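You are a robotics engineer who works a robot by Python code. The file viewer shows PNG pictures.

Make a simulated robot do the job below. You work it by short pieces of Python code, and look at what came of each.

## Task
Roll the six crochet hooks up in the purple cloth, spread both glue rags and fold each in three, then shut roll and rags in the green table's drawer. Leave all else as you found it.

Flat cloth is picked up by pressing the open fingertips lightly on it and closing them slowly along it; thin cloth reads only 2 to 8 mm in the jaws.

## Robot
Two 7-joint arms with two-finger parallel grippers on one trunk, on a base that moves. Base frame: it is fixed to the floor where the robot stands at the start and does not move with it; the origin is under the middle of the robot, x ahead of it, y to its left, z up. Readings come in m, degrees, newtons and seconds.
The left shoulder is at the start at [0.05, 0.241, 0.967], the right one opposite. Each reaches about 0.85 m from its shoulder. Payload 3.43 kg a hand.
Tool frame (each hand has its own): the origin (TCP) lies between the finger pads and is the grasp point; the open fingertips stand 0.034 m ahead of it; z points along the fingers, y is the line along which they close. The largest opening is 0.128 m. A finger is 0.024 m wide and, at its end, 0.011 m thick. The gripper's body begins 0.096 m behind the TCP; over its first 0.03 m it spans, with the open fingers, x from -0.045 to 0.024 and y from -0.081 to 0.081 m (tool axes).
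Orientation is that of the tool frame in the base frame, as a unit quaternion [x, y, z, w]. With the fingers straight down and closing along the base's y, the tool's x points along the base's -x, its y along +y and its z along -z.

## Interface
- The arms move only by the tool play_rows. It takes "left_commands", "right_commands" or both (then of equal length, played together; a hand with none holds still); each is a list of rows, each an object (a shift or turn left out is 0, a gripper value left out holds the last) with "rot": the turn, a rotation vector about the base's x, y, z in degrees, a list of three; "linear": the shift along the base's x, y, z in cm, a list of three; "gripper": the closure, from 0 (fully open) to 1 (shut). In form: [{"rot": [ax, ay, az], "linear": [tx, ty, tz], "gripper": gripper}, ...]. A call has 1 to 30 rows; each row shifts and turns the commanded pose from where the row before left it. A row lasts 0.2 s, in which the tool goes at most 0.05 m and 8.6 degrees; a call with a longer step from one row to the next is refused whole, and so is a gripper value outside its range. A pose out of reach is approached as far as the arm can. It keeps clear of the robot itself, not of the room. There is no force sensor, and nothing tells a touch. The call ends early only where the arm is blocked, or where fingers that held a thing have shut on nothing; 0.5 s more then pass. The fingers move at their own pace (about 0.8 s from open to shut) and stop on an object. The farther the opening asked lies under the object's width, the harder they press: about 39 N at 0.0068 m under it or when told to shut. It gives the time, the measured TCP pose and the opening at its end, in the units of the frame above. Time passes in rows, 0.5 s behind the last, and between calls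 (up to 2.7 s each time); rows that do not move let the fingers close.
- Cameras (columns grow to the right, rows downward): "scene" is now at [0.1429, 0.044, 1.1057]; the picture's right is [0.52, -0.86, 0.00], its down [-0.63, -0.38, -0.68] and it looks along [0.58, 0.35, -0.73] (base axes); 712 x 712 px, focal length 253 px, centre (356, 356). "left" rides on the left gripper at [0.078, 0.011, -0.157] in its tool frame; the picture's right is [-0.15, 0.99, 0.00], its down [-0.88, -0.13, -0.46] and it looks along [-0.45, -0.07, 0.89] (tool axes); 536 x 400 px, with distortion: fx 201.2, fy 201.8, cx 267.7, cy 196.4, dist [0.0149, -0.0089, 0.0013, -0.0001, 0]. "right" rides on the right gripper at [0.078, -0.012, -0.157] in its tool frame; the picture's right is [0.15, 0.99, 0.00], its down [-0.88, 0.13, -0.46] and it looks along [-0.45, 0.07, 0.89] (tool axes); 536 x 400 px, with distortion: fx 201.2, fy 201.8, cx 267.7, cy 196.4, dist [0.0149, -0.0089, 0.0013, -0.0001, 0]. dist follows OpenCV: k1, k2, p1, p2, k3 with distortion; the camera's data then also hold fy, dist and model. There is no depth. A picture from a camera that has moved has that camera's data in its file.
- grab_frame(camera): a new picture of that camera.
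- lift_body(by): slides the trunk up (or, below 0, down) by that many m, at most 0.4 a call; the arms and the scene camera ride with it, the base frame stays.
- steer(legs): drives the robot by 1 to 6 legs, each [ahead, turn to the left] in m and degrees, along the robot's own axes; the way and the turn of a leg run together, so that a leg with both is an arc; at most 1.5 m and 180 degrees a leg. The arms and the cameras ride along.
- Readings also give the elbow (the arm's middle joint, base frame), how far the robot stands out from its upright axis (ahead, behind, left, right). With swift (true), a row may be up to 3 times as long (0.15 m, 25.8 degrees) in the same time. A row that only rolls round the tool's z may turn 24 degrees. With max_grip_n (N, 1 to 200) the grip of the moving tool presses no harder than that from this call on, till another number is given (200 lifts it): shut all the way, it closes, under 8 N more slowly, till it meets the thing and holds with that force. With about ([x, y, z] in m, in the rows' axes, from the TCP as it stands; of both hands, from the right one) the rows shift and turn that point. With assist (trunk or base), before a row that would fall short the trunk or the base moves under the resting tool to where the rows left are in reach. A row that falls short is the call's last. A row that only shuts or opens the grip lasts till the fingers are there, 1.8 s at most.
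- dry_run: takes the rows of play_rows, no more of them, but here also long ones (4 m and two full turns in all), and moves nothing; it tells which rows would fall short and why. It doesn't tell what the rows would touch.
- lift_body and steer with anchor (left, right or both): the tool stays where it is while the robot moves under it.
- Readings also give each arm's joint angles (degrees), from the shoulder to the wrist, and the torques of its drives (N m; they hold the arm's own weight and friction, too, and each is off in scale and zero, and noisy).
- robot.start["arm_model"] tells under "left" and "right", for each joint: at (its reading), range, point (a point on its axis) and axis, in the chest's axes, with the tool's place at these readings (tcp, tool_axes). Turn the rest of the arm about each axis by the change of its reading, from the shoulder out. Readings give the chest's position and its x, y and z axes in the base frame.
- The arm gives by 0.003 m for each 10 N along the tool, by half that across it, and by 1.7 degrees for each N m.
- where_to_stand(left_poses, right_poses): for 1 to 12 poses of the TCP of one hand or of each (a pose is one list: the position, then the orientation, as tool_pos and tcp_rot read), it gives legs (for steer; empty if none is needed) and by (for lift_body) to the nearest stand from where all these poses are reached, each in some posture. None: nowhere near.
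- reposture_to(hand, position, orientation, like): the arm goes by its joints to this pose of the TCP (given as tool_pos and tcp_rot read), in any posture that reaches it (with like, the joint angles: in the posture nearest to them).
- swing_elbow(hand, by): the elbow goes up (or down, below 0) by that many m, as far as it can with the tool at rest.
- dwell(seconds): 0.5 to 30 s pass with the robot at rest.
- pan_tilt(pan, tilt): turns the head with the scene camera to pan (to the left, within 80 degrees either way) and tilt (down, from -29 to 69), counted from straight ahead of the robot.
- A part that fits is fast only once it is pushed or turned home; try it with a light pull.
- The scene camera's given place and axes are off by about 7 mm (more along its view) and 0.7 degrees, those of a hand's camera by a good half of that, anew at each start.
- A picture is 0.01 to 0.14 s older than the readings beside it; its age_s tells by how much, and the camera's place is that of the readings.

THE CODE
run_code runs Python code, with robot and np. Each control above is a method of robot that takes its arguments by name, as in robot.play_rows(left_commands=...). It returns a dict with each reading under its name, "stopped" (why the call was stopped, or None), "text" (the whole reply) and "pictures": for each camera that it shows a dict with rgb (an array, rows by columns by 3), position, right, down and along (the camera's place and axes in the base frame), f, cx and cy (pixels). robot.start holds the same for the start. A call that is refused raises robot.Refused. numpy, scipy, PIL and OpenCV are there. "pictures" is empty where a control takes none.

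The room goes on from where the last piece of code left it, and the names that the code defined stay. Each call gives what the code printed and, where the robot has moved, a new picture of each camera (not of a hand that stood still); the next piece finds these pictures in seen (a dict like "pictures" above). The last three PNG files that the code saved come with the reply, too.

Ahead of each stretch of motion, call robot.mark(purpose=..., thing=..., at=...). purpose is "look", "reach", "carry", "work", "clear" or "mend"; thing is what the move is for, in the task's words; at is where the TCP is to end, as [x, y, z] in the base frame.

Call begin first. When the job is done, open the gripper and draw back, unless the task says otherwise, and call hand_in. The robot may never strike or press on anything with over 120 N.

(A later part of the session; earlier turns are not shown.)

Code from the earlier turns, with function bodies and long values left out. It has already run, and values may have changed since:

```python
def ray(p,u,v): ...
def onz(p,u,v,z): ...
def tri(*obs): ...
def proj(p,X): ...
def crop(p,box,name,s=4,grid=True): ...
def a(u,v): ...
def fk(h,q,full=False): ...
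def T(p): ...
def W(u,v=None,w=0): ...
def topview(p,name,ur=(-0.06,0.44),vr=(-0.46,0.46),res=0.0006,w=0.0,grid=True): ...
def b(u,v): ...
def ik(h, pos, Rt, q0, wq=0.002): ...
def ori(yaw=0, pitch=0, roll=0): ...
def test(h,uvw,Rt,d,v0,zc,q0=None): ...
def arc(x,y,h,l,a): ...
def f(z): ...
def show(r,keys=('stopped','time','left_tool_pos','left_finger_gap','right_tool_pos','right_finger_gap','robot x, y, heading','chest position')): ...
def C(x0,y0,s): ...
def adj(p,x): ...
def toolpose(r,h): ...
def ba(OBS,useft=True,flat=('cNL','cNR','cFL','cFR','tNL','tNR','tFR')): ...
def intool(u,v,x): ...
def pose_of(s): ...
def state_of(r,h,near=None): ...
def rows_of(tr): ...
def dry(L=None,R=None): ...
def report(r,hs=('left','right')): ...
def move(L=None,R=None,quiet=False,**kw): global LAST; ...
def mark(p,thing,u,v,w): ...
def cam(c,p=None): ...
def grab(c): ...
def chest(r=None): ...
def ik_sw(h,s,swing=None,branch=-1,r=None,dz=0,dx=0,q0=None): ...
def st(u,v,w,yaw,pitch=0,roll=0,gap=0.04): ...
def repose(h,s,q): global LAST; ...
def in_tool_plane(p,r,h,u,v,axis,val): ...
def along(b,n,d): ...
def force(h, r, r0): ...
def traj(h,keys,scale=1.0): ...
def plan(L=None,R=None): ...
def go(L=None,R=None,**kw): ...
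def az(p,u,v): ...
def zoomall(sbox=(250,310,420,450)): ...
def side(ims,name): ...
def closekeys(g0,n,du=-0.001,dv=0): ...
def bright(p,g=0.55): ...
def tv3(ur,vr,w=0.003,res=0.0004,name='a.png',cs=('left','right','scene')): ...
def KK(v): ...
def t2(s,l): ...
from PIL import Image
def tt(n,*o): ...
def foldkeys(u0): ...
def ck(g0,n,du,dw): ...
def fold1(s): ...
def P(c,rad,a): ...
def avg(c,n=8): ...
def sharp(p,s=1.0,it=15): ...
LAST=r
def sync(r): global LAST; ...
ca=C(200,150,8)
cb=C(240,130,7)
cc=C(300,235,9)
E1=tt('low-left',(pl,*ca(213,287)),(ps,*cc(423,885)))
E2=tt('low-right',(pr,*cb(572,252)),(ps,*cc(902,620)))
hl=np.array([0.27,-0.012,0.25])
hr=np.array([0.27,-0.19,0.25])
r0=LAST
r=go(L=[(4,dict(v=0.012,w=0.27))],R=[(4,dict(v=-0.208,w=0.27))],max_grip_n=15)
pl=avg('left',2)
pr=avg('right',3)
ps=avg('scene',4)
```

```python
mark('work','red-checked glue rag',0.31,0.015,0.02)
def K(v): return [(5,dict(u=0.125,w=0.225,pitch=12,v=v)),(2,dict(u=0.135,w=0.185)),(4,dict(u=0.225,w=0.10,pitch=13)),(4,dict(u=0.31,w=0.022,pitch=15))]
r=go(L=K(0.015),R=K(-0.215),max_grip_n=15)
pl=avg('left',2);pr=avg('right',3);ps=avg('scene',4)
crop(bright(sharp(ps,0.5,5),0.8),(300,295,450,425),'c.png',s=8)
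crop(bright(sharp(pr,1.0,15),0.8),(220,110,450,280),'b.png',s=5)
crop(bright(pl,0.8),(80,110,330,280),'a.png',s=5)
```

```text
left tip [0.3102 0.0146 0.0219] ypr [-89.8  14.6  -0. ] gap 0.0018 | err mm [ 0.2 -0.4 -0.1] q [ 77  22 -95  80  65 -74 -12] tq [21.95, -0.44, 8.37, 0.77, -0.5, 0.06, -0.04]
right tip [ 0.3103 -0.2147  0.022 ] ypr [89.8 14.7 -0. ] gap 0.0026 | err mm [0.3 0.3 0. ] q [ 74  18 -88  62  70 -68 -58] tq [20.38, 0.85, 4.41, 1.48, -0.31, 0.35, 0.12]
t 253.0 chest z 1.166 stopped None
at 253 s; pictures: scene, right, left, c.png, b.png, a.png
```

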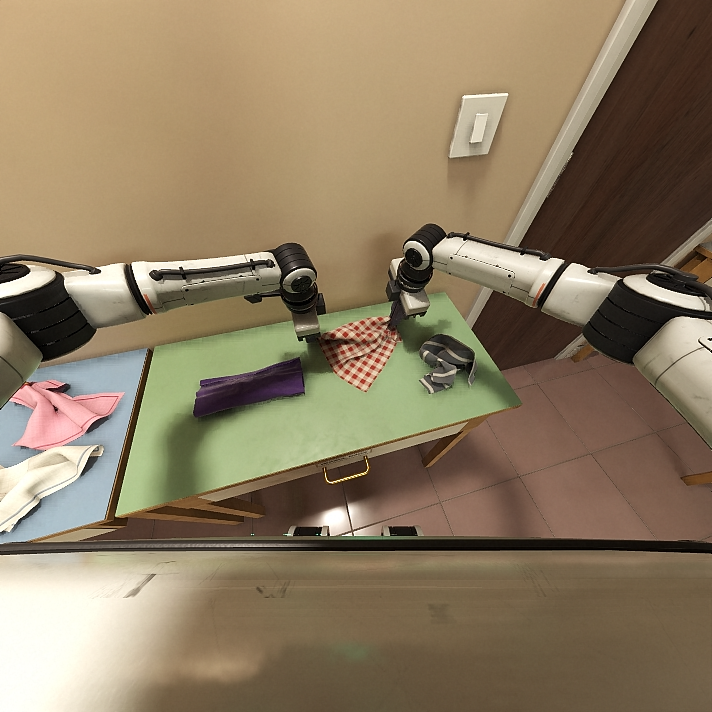

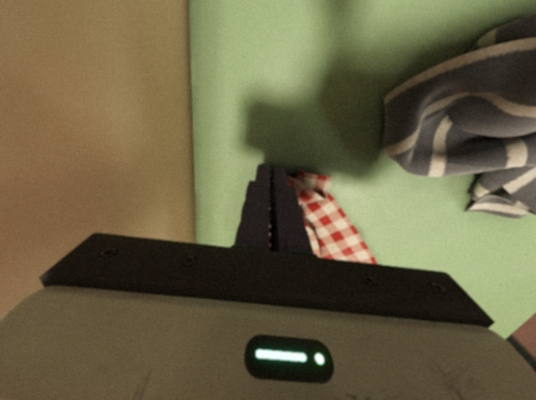

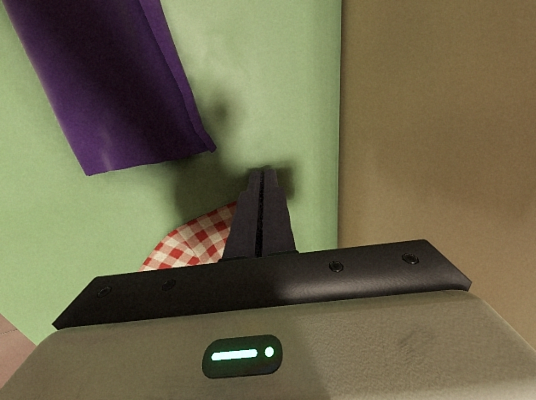

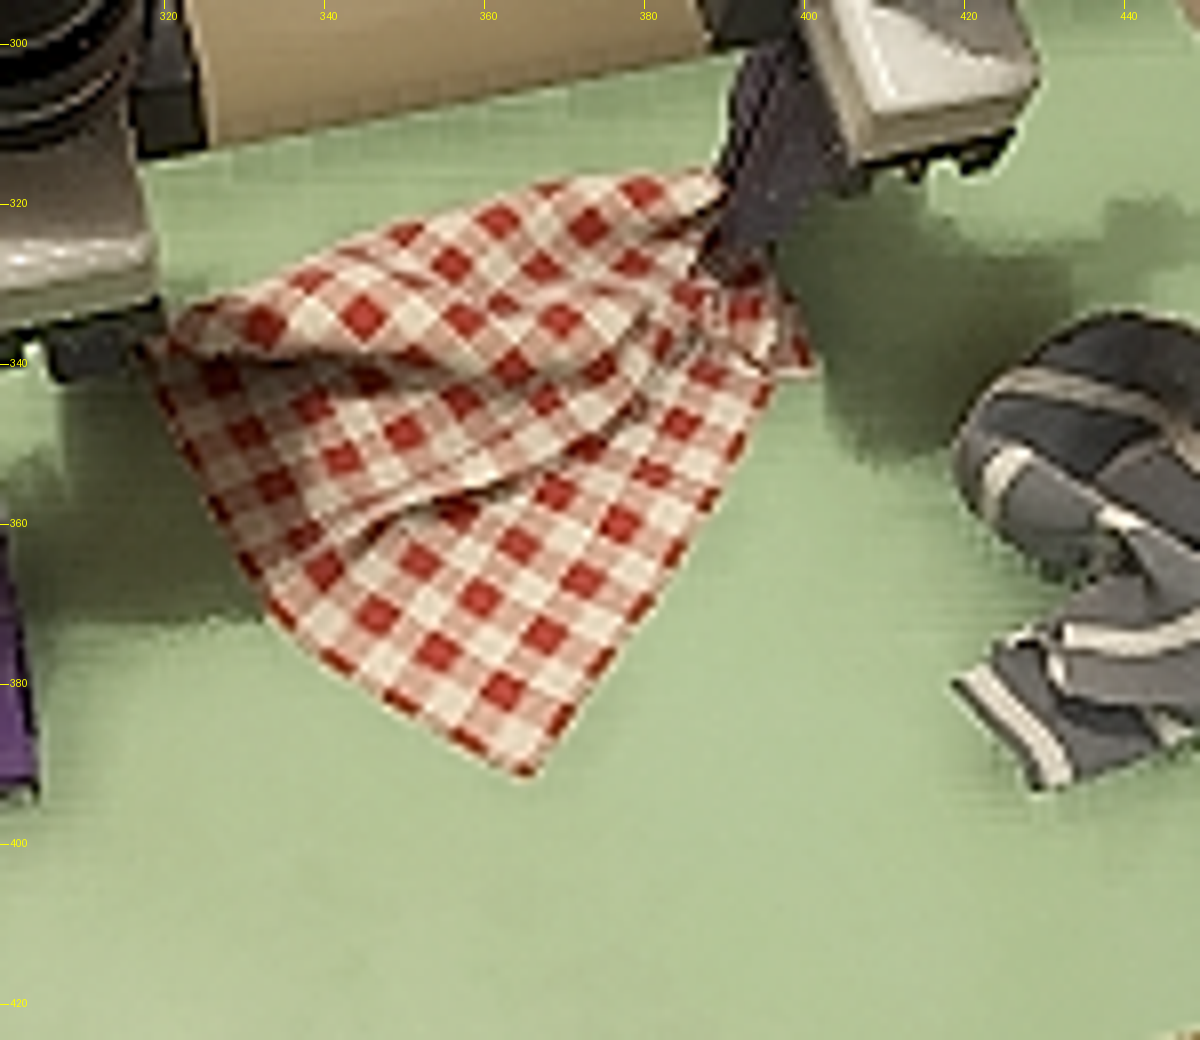

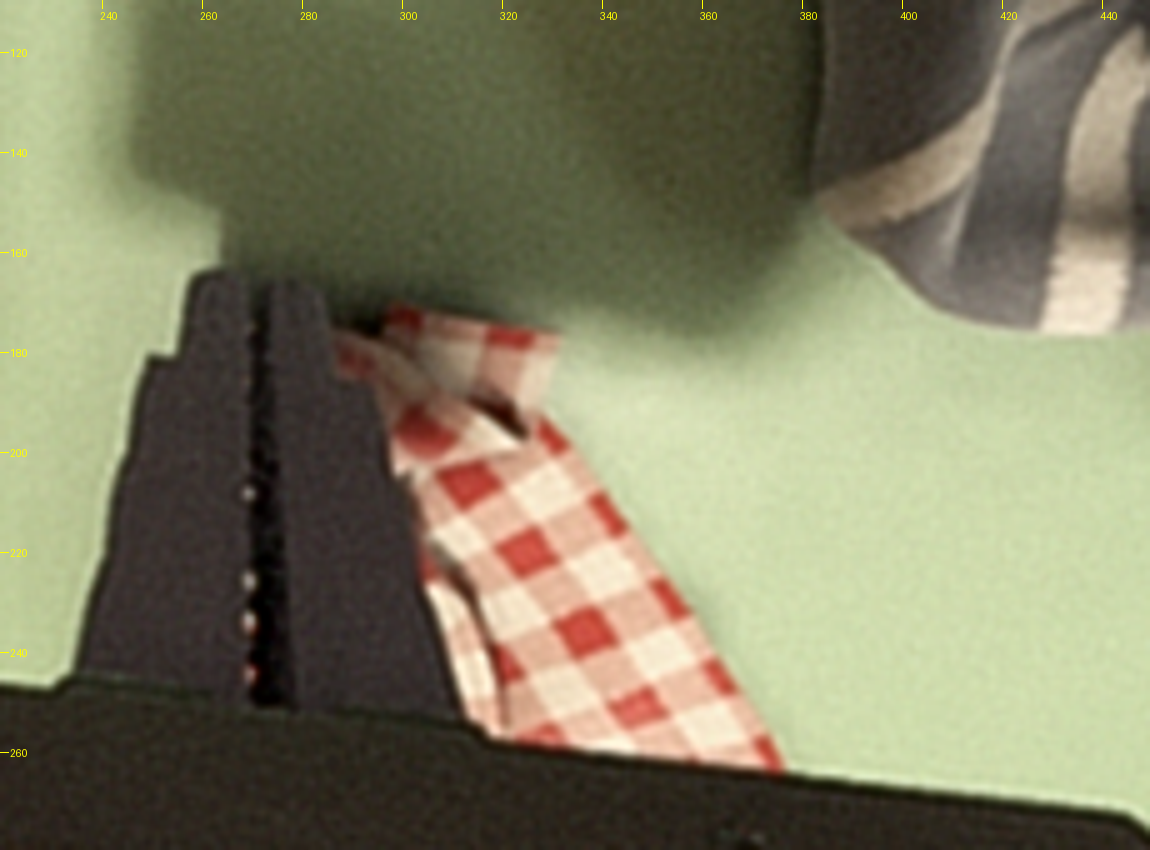

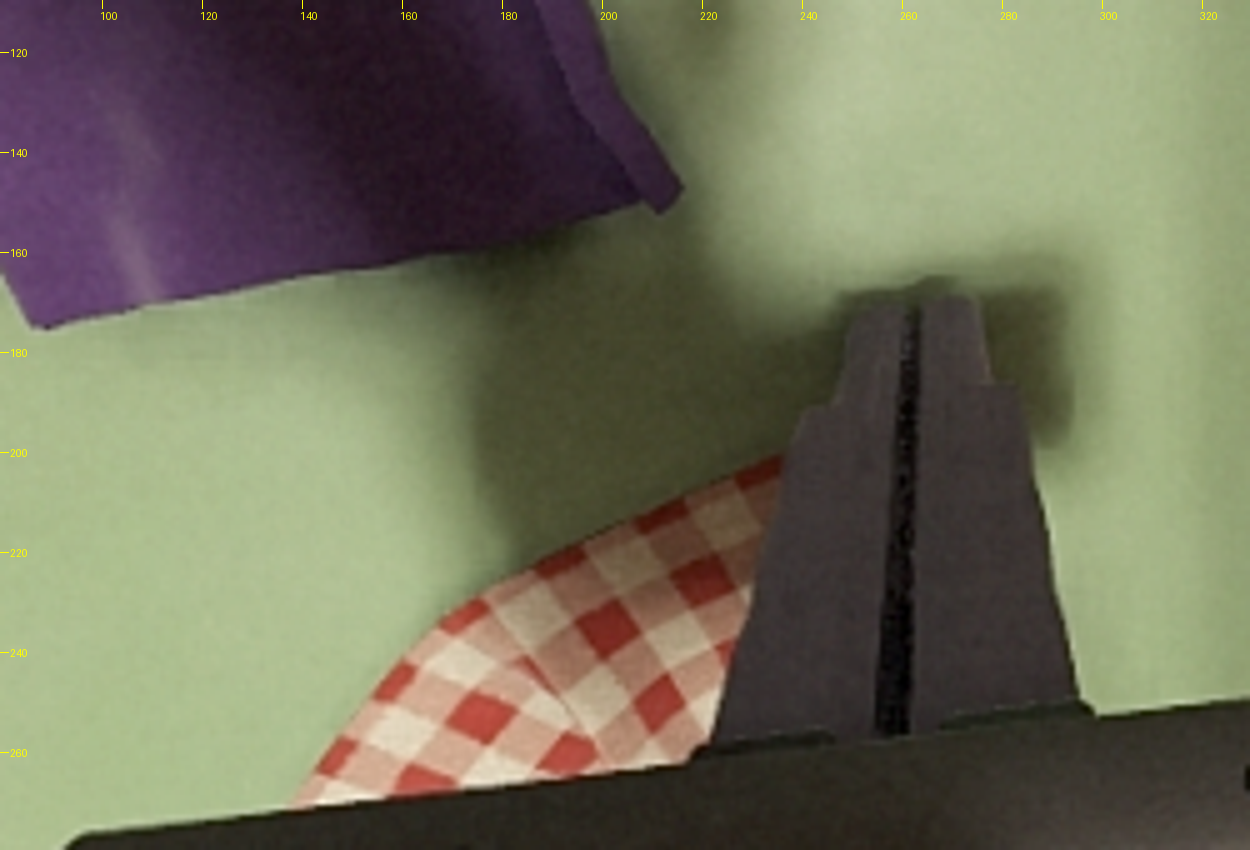

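```python
cc=C(300,295,8)
e=T(onz(ps,*cc(530,778),0.753));e1=T(onz(ps,*cc(395,708),0.753));e2=T(onz(ps,*cc(645,615),0.753))
print(e,np.degrees(np.arctan2(*(e1-e)[[1,0]])),np.degrees(np.arctan2(*(e2-e)[[1,0]])))
mark('reach','red-checked glue rag',e[0]+0.008,e[1],0.03)
r=go(R=[(2,dict(gap=0.03,dw=0.002)),(2,dict(w=0.06,dv=-0.012)),(9,dict(u=e[0]+0.006,v=e[1],w=0.05,yaw=0,pitch=0,gap=0.046)),(2,dict(w=0.025))],max_grip_n=15)
pr=avg('right',3);ps=avg('scene',3)
crop(bright(sharp(pr,1.0,15),0.8),(140,110,400,270),'b.png',s=4)
topview(bright(sharp(pr,1.0,15),0.8),'a.png',ur=(0.06,0.26),vr=(-0.2,0.0),res=0.00025,w=0.003)
```

```text
[ 0.1317074  -0.08572679  0.003     ] 44.551419646755015 -48.545564045602184
right tip [ 0.1375 -0.086   0.0249] ypr [-0.1 -0.1  0.1] gap 0.0463 | err mm [-0.2 -0.3 -0.1] q [ 67  16 -84  92  68 -90  60] tq [16.7, -0.55, 5.07, 2.47, -0.11, 0.17, 0.05]
t 259.2 chest z 1.1667 stopped None
at 259 s; pictures: scene, right, b.png, a.png
```

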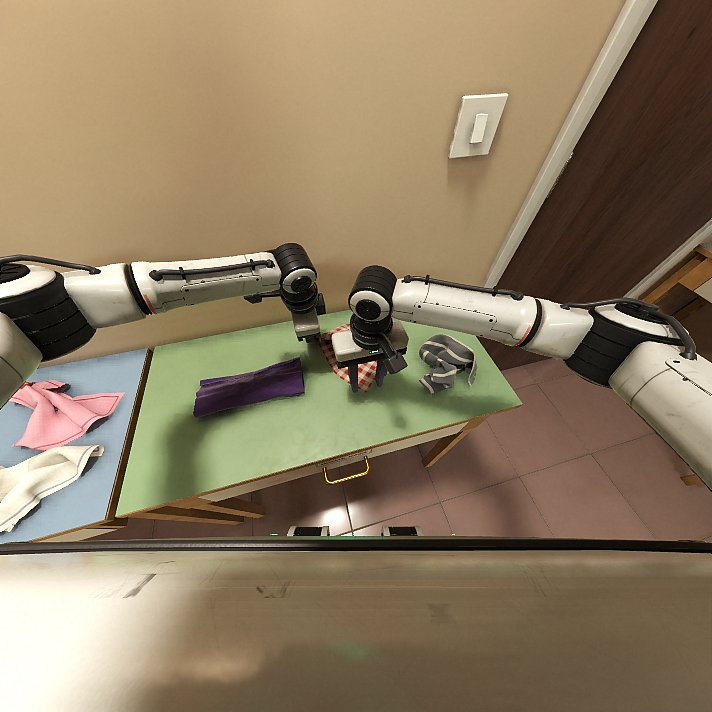

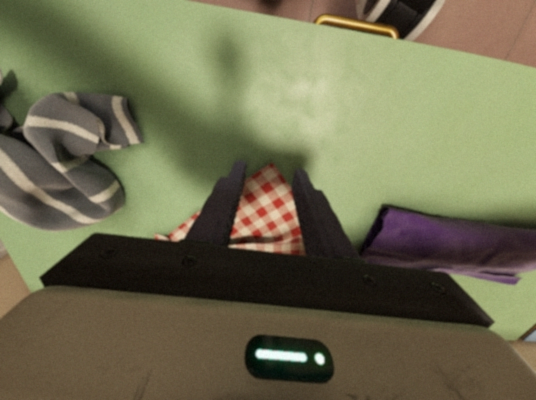

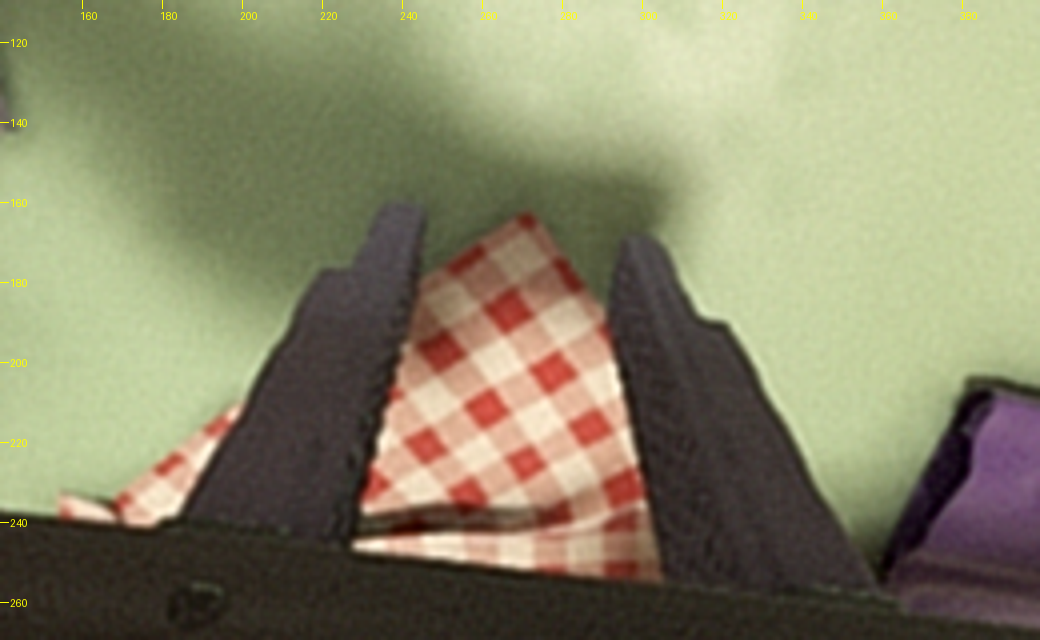

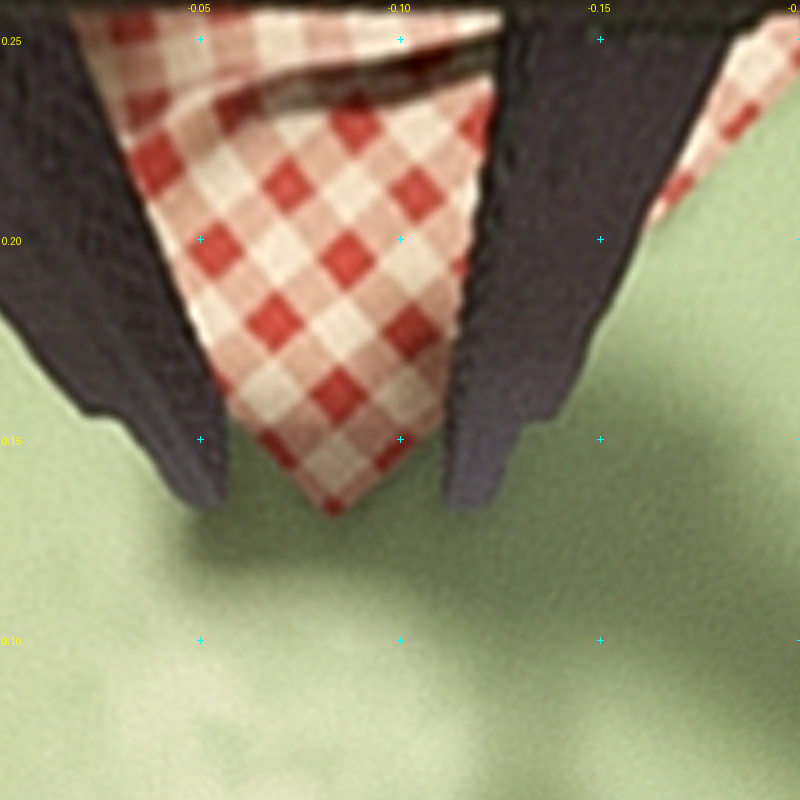

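```python
def ck(g0,n,du=0,dw=0,dv=0):
    if du==0 and dw==0 and dv==0: dw=-0.00005
    return [(1,dict(gap=g,du=du,dw=dw,dv=dv)) for g in np.linspace(g0,0,n+1)[1:]]+[(3,{})]
mark('reach','red-checked glue rag',0.140,-0.084,0.0)
r=go(R=[(3,dict(u=0.140,v=-0.084,w=-0.0003,yaw=-3,gap=0.042))]+ck(0.042,6),max_grip_n=15)
pr=avg('right',3);ps=avg('scene',3)
crop(bright(sharp(pr,1.0,15),0.8),(170,110,370,270),'b.png',s=4)
crop(bright(sharp(ps,0.5,5),0.8),(300,295,450,425),'c.png',s=6)
```

```text
right tip [ 0.1408 -0.0835  0.0014] ypr [-3.2  0.1  0.1] gap 0.0026 | err mm [0.8 0.5 2. ] q [ 65  15 -85  89  66 -88  61] tq [14.47, -0.52, 3.98, 2.0, -0.1, 0.11, 0.1]
t 264.1 chest z 1.1667 stopped None
at 264 s; pictures: scene, right, b.png, c.png
```

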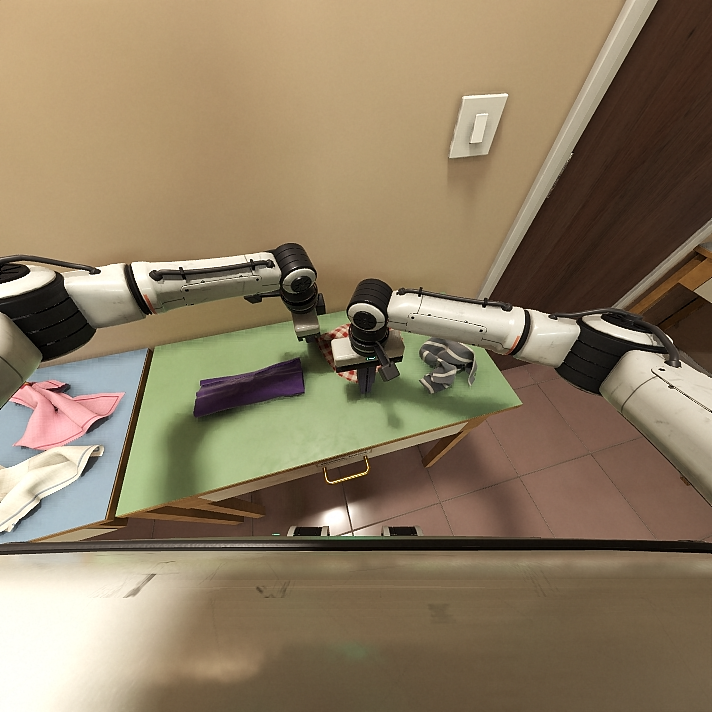

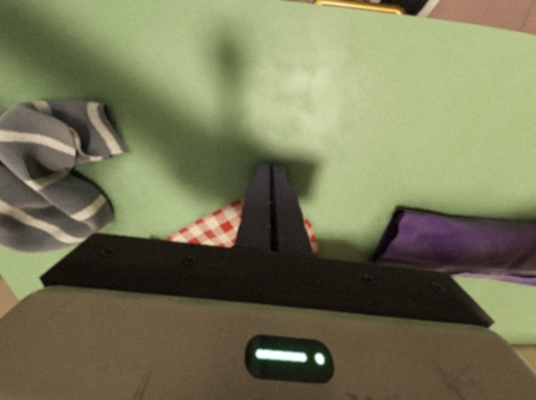

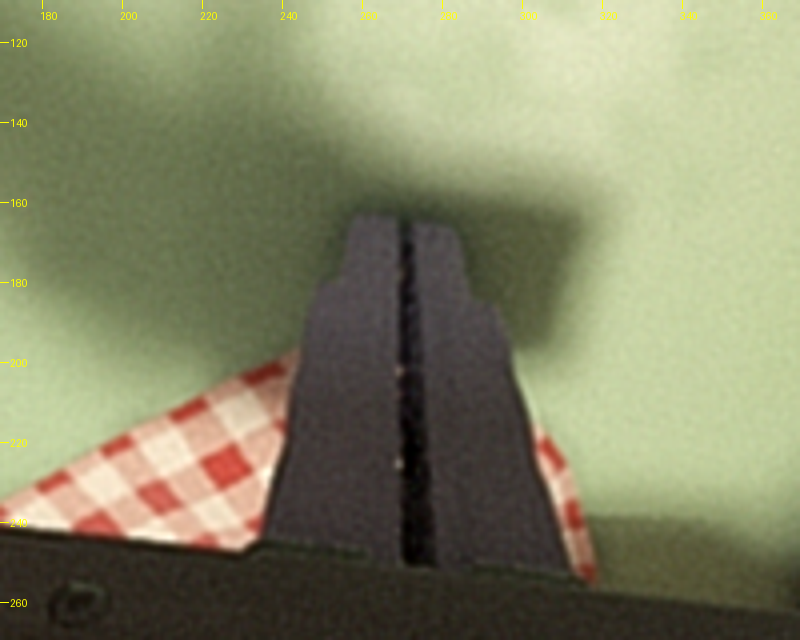

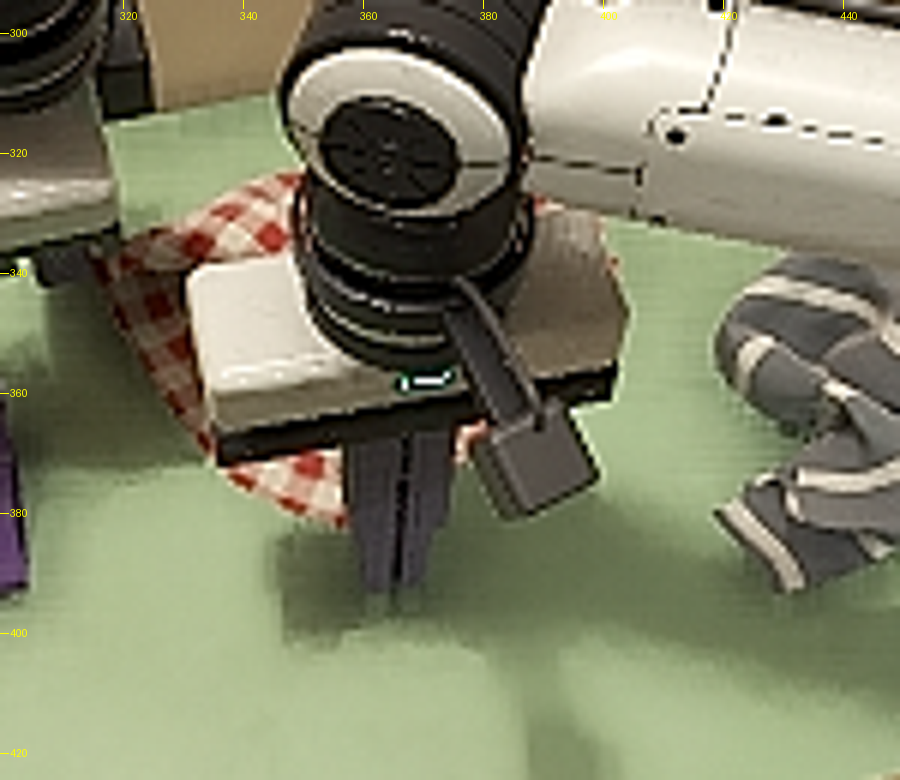

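```python
mark('work','red-checked glue rag',0.29,0.015,0.31)
KL=[(2,dict(w=0.04)),(4,dict(w=0.17,u=0.29,pitch=22,yaw=-82)),(6,dict(u=0.29,v=0.015,w=0.31,pitch=32,yaw=-75))]
KR=[(2,dict(w=0.035,yaw=5,v=-0.095,u=0.15)),(4,dict(w=0.17,v=-0.15,u=0.21,pitch=14,yaw=35)),(6,dict(u=0.29,v=-0.19,w=0.31,pitch=32,yaw=75))]
r0=LAST
r=go(L=KL,R=KR,max_grip_n=15)
pl=avg('left',2);pr=avg('right',3);ps=avg('scene',4)
crop(bright(sharp(ps,0.5,5),0.7),(270,190,430,350),'c.png',s=7)
crop(bright(sharp(pr,1.0,15),0.7),(220,110,370,270),'b.png',s=5)
crop(bright(pl,0.7),(160,110,310,270),'a.png',s=5)
```

```text
left tip [0.2901 0.0149 0.3101] ypr [-74.9  32.1   0.2] gap 0.0018 | err mm [ 0.1 -0.1  0.1] q [ 103   26  -83  102   71 -100   12] tq [19.38, -1.16, 8.92, -2.3, -0.8, -0.03, -0.08]
right tip [ 0.2905 -0.1901  0.3101] ypr [74.8 32.2 -0.1] gap 0.0026 | err mm [ 0.5 -0.1  0.1] q [ 96  29 -75  94  72 -86 -27] tq [17.51, -0.18, 5.21, 0.37, -0.57, 0.36, 0.1]
t 267.3 chest z 1.166 stopped None
at 270 s; pictures: scene, right, left, c.png, b.png, a.png
```

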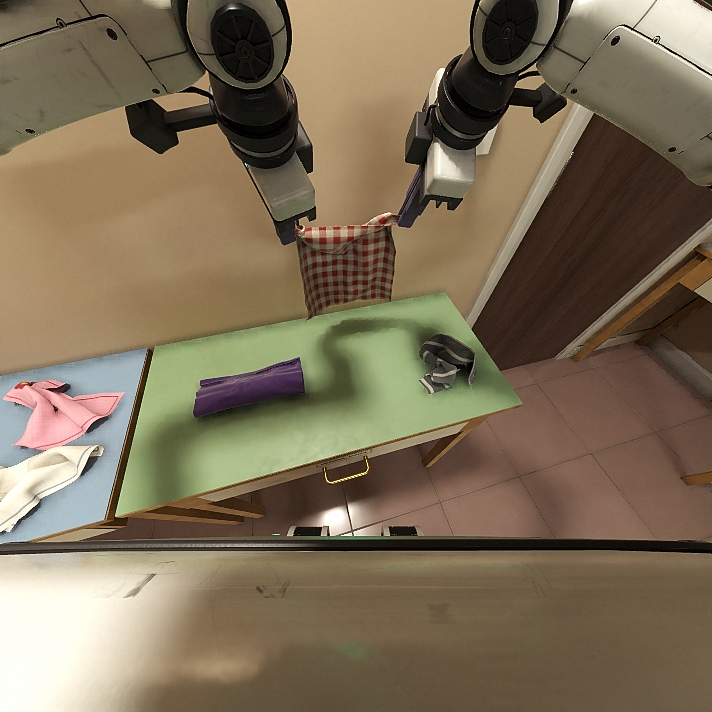

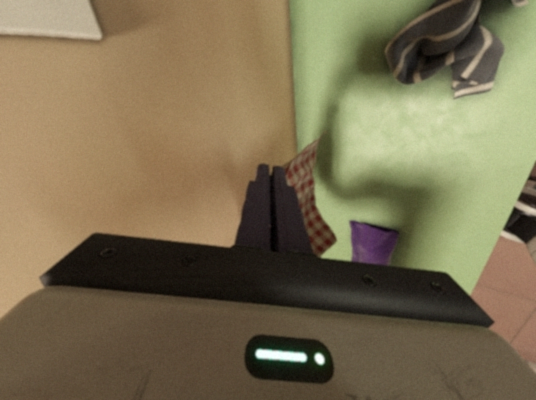

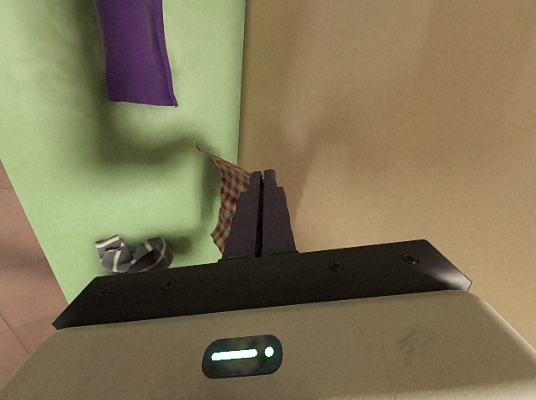

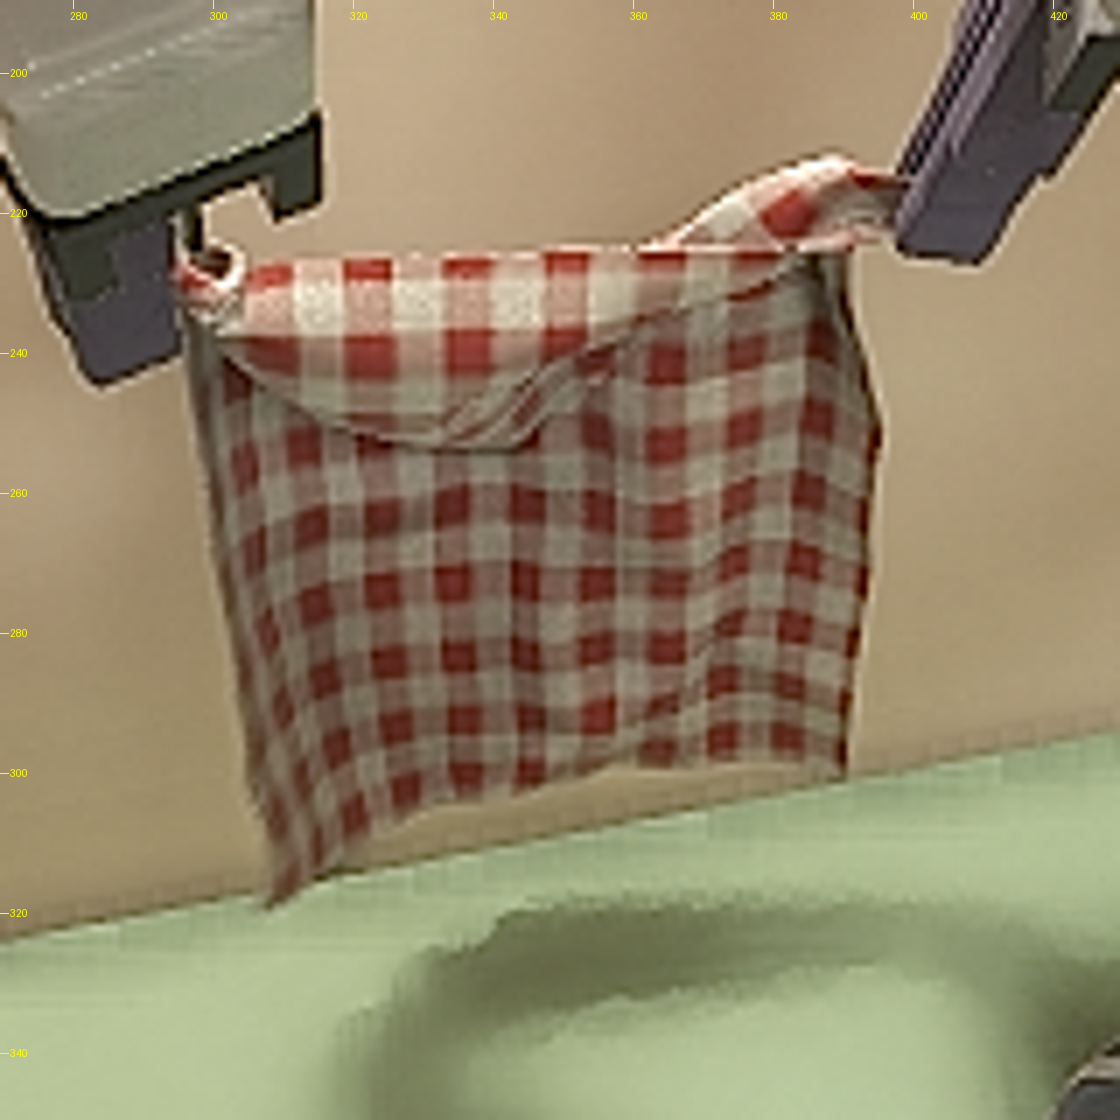

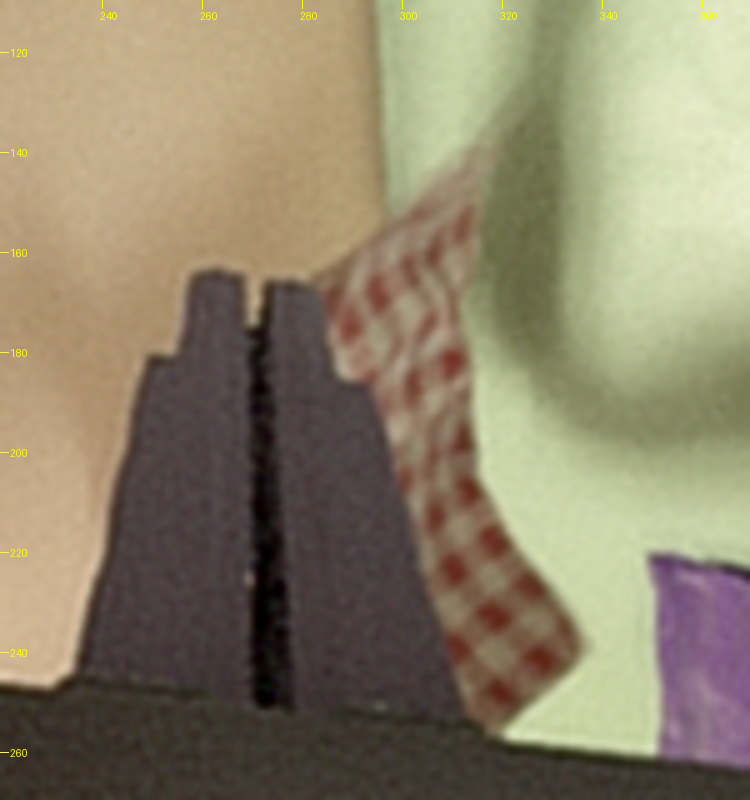

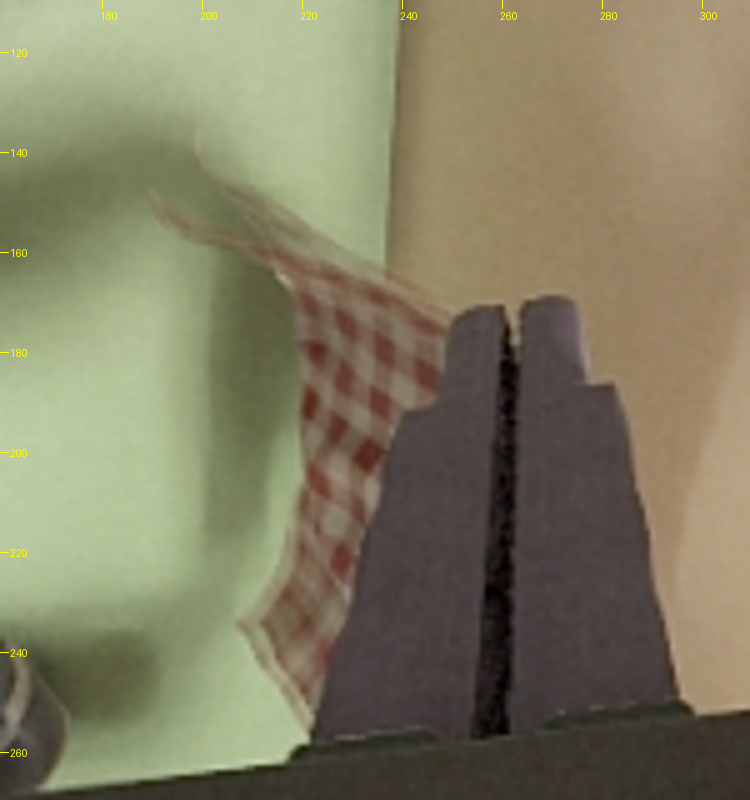

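```python
mark('work','red-checked glue rag',0.05,0.02,0.004)
def K(v,s): return [(3,dict(u=0.33,w=0.285,v=v,pitch=32)),(2,dict(u=0.315,w=0.228)),(4,dict(u=0.205,w=0.125,pitch=20,yaw=62*s)),(4,dict(u=0.105,w=0.04,pitch=7,yaw=52*s)),(4,dict(u=0.05,w=0.005,pitch=0,yaw=48*s))]
r=go(L=K(0.018,-1),R=K(-0.19,1),max_grip_n=15)
pl=avg('left',2);pr=avg('right',3);ps=avg('scene',4)
crop(bright(sharp(ps,0.5,5),0.8),(290,300,470,460),'c.png',s=6)
crop(bright(sharp(pr,1.0,15),0.7),(120,110,420,290),'b.png',s=3)
crop(bright(pl,0.7),(120,110,420,290),'a.png',s=3)
```

```text
left tip [0.0501 0.0183 0.0049] ypr [-47.7  -0.2   0.1] gap 0.0018 | err mm [ 0.1  0.3 -0.1] q [ 65  25 -93 116  64 -88  60] tq [14.44, -1.68, 8.08, 2.56, 0.0, -0.17, -0.04]
right tip [ 0.0499 -0.1906  0.0046] ypr [47.8 -0.1  0.1] gap 0.0023 | err mm [-0.1 -0.6 -0.4] q [ 66  41 -89 115  67 -84  12] tq [13.05, 1.6, 4.65, 2.59, -0.06, 0.08, 0.13]
t 273.6 chest z 1.1661 stopped None
at 274 s; pictures: scene, right, left, c.png, b.png, a.png
```

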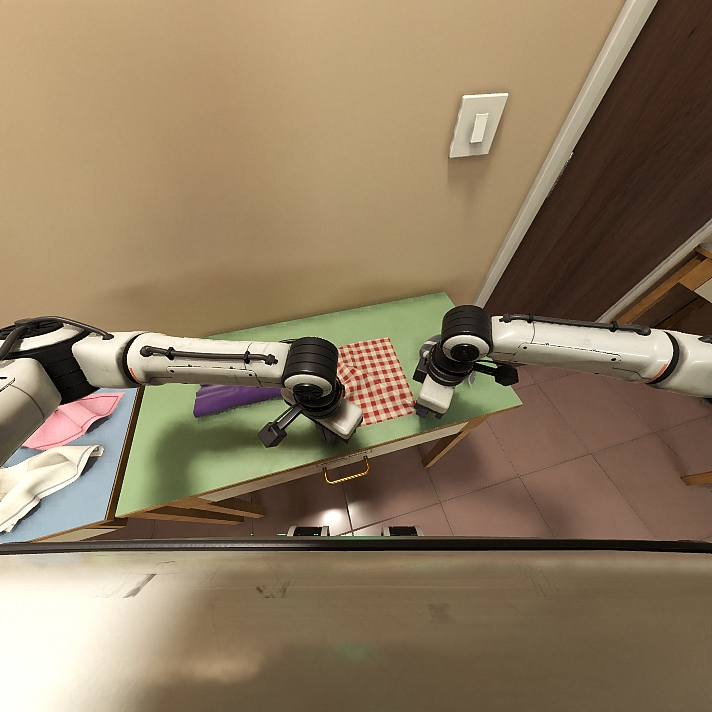

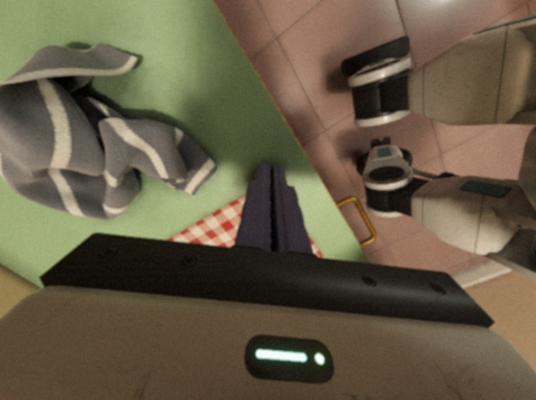

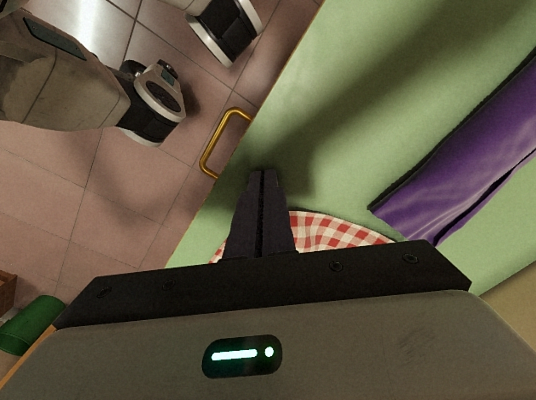

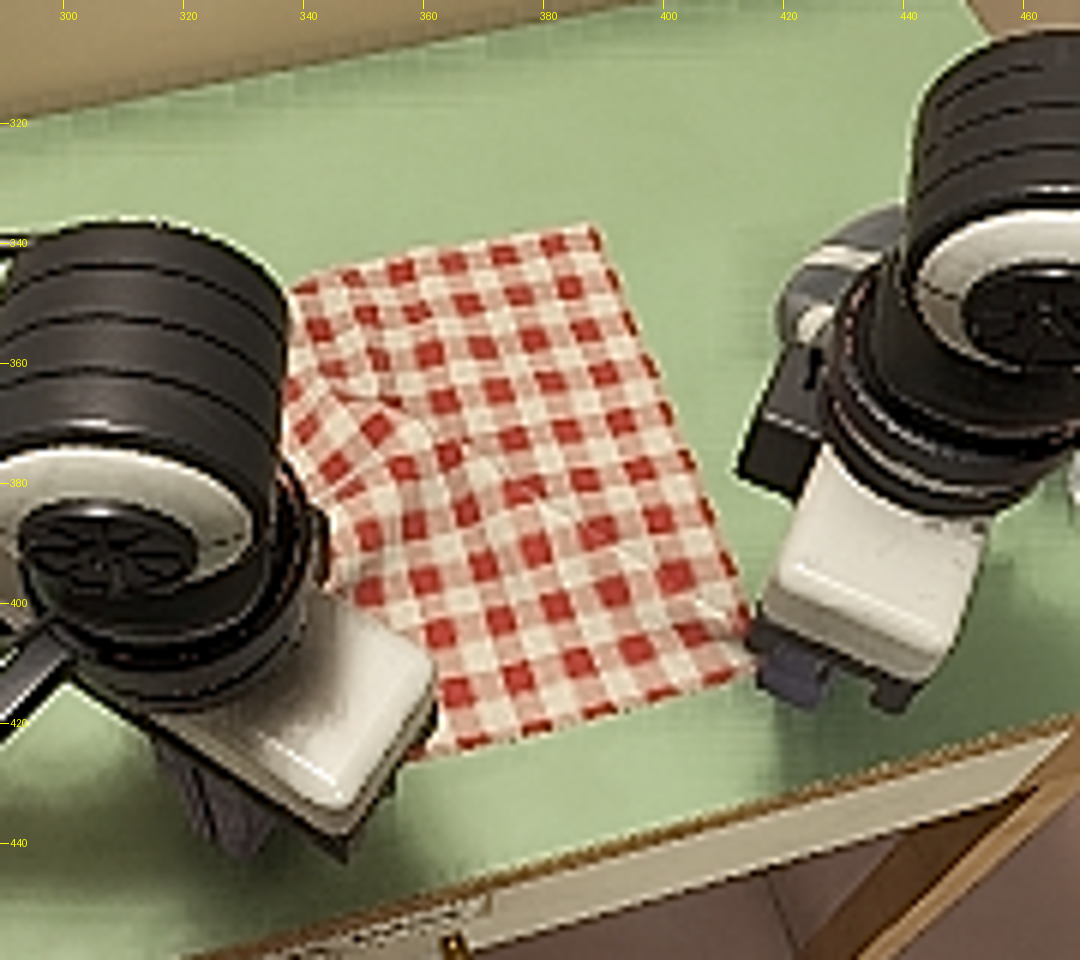

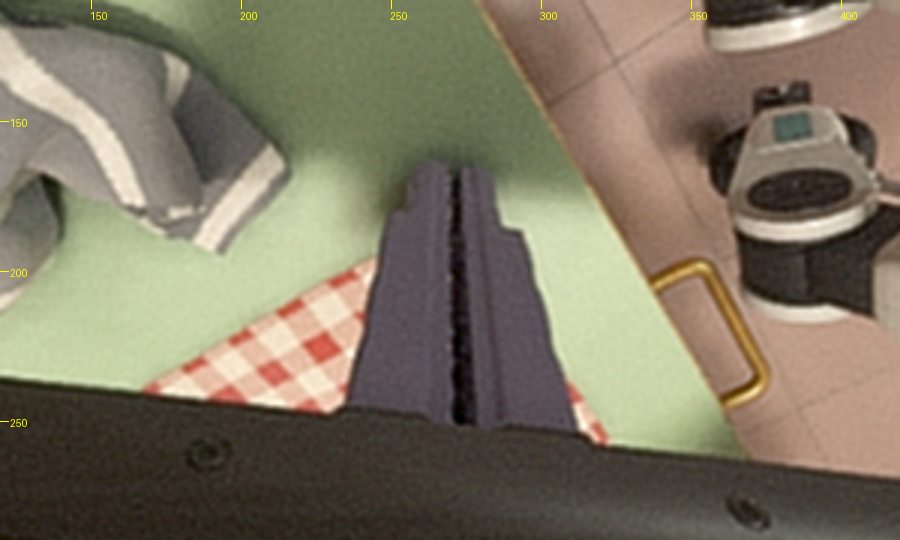

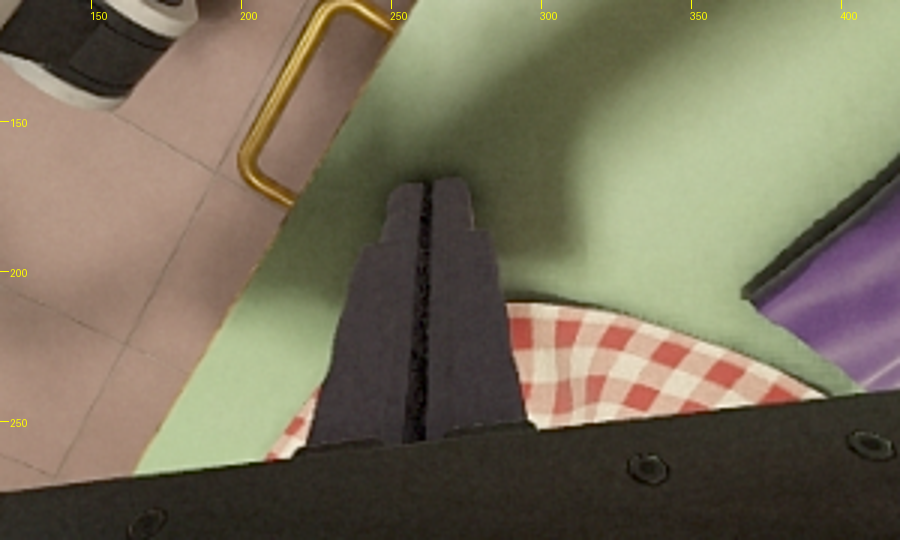

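```python
mark('clear','red-checked glue rag',0.24,0.0,0.09)
def K(v,s): return [(2,dict(gap=0.036,dw=-0.001)),(1,dict(dw=0.001)),(2,dict(w=0.045)),(6,dict(u=0.24,v=v,w=0.10,yaw=90*s,gap=0.024))]
r=go(L=K(0.02,-1),R=K(-0.185,1),max_grip_n=15)
pl=avg('left',2);pr=avg('right',3);ps=avg('scene',4)
def tvs(pics,ur,vr,w=0.002,res=0.0005,name='a.png',horiz=True):
    ims=[topview(p,None,ur=ur,vr=vr,res=res,w=w) for p in pics]
    if horiz: side(ims,name)
    else:
        o=Image.new('RGB',(ims[0].width,sum(i.height for i in ims)));y=0
        for i in ims:o.paste(i,(0,y));y+=i.height
        o.save(name)
tvs([bright(pl,0.8),bright(sharp(pr,1.0,12),0.8)],(0.0,0.33),(-0.25,0.08))
topview(bright(sharp(ps,0.5,5),0.8),'b.png',ur=(0.0,0.33),vr=(-0.25,0.08),res=0.0004,w=0.002)
```

```text
left tip [0.2402 0.0198 0.1006] ypr [-90.  -0.  -0.] gap 0.0239 | err mm [ 0.2 -0.2  0.6] q [ 80  25 -84  86  81 -91 -14] tq [20.94, -0.08, 8.78, 0.64, -0.24, 0.03, -0.03]
right tip [ 0.2399 -0.1854  0.1004] ypr [90.  -0.1 -0.1] gap 0.0244 | err mm [-0.1 -0.4  0.4] q [ 82  17 -84  69  81 -90 -54] tq [19.86, 0.17, 4.74, 1.51, -0.17, 0.17, 0.12]
t 281.9 chest z 1.1659 stopped None
at 282 s; pictures: scene, right, left, a.png, b.png
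```

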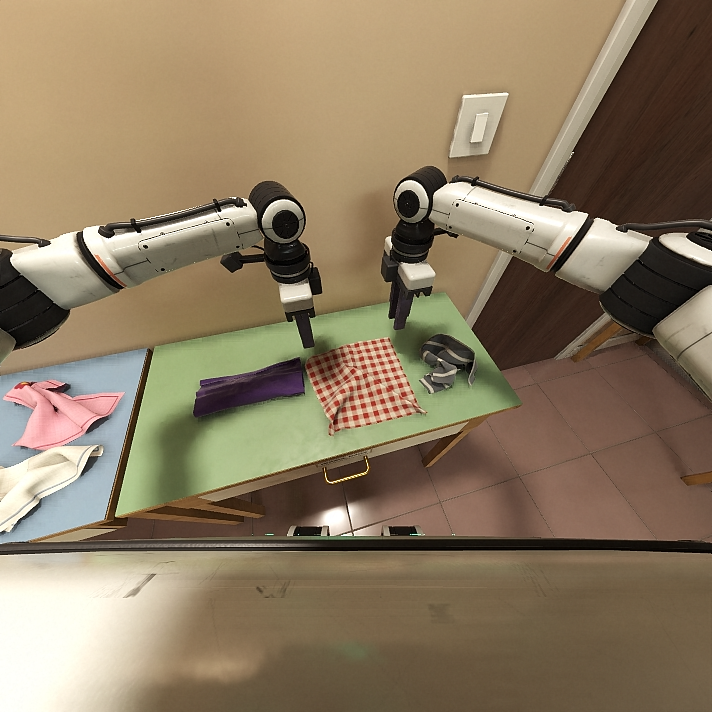

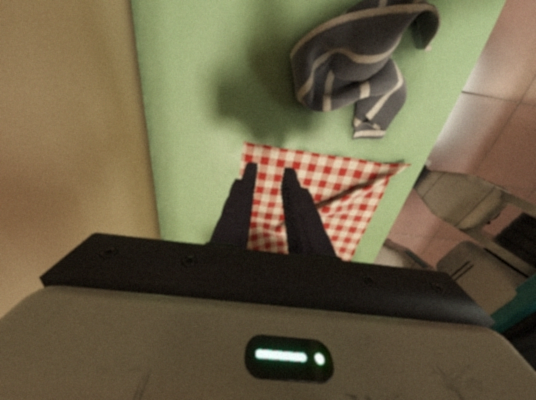

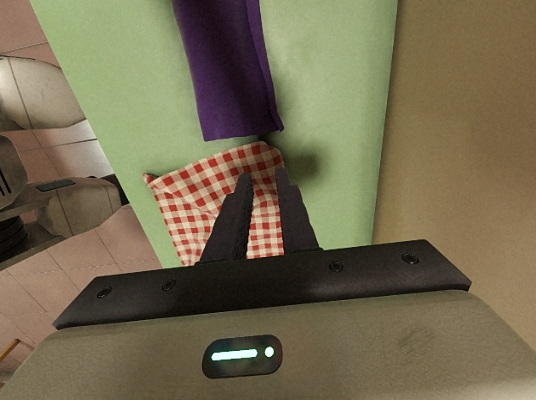

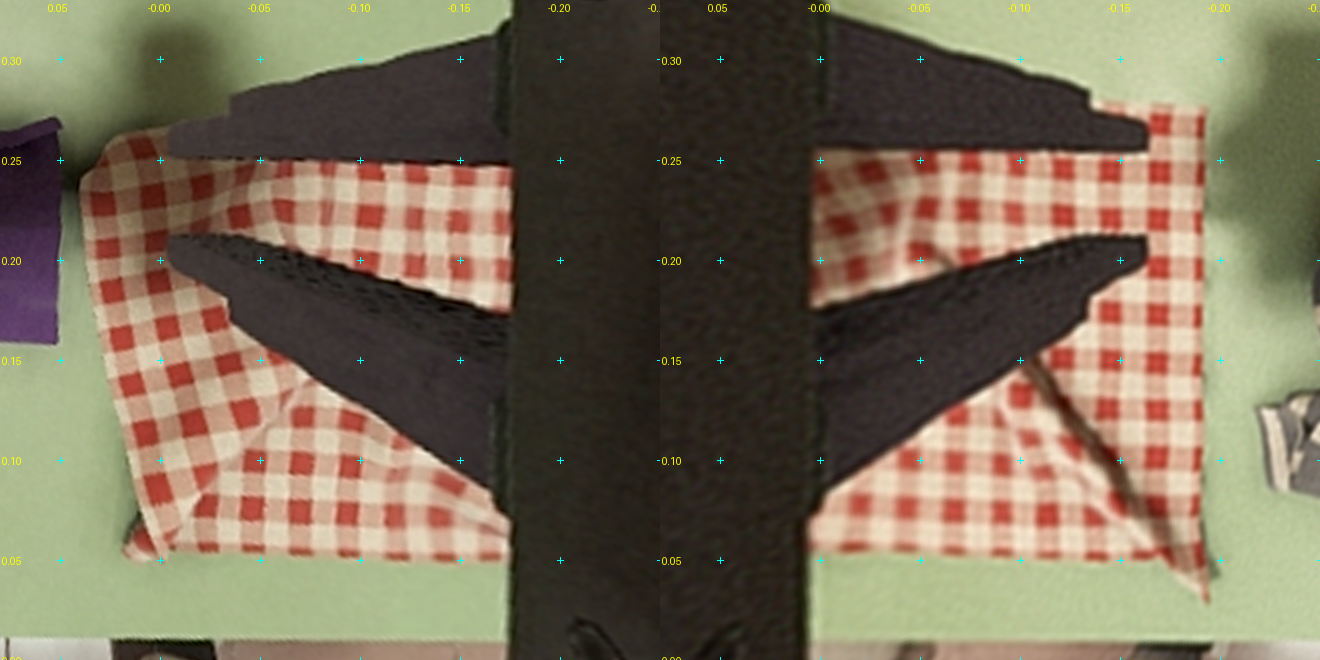

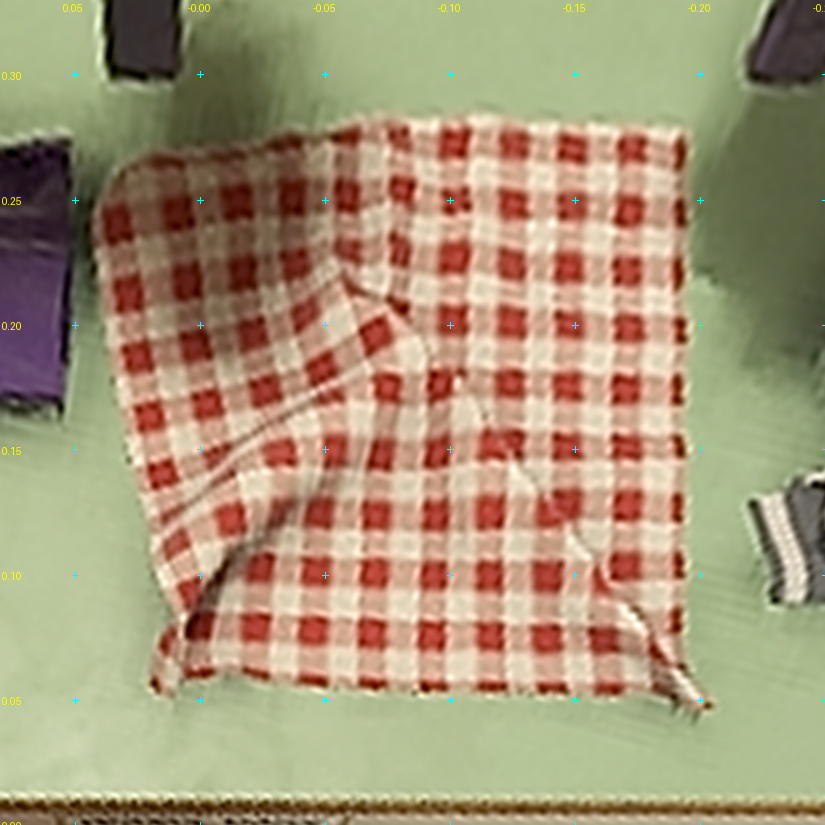

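```python
crop(bright(pl,0.8),(135,125,305,270),'a.png',s=7)
crop(bright(sharp(ps,0.5,5),0.8),(295,330,435,445),'b.png',s=9)
crop(bright(sharp(pr,1.0,12),0.8),(230,125,420,265),'c.png',s=6)
```

```text
at 282 s; pictures: a.png, b.png, c.png
```

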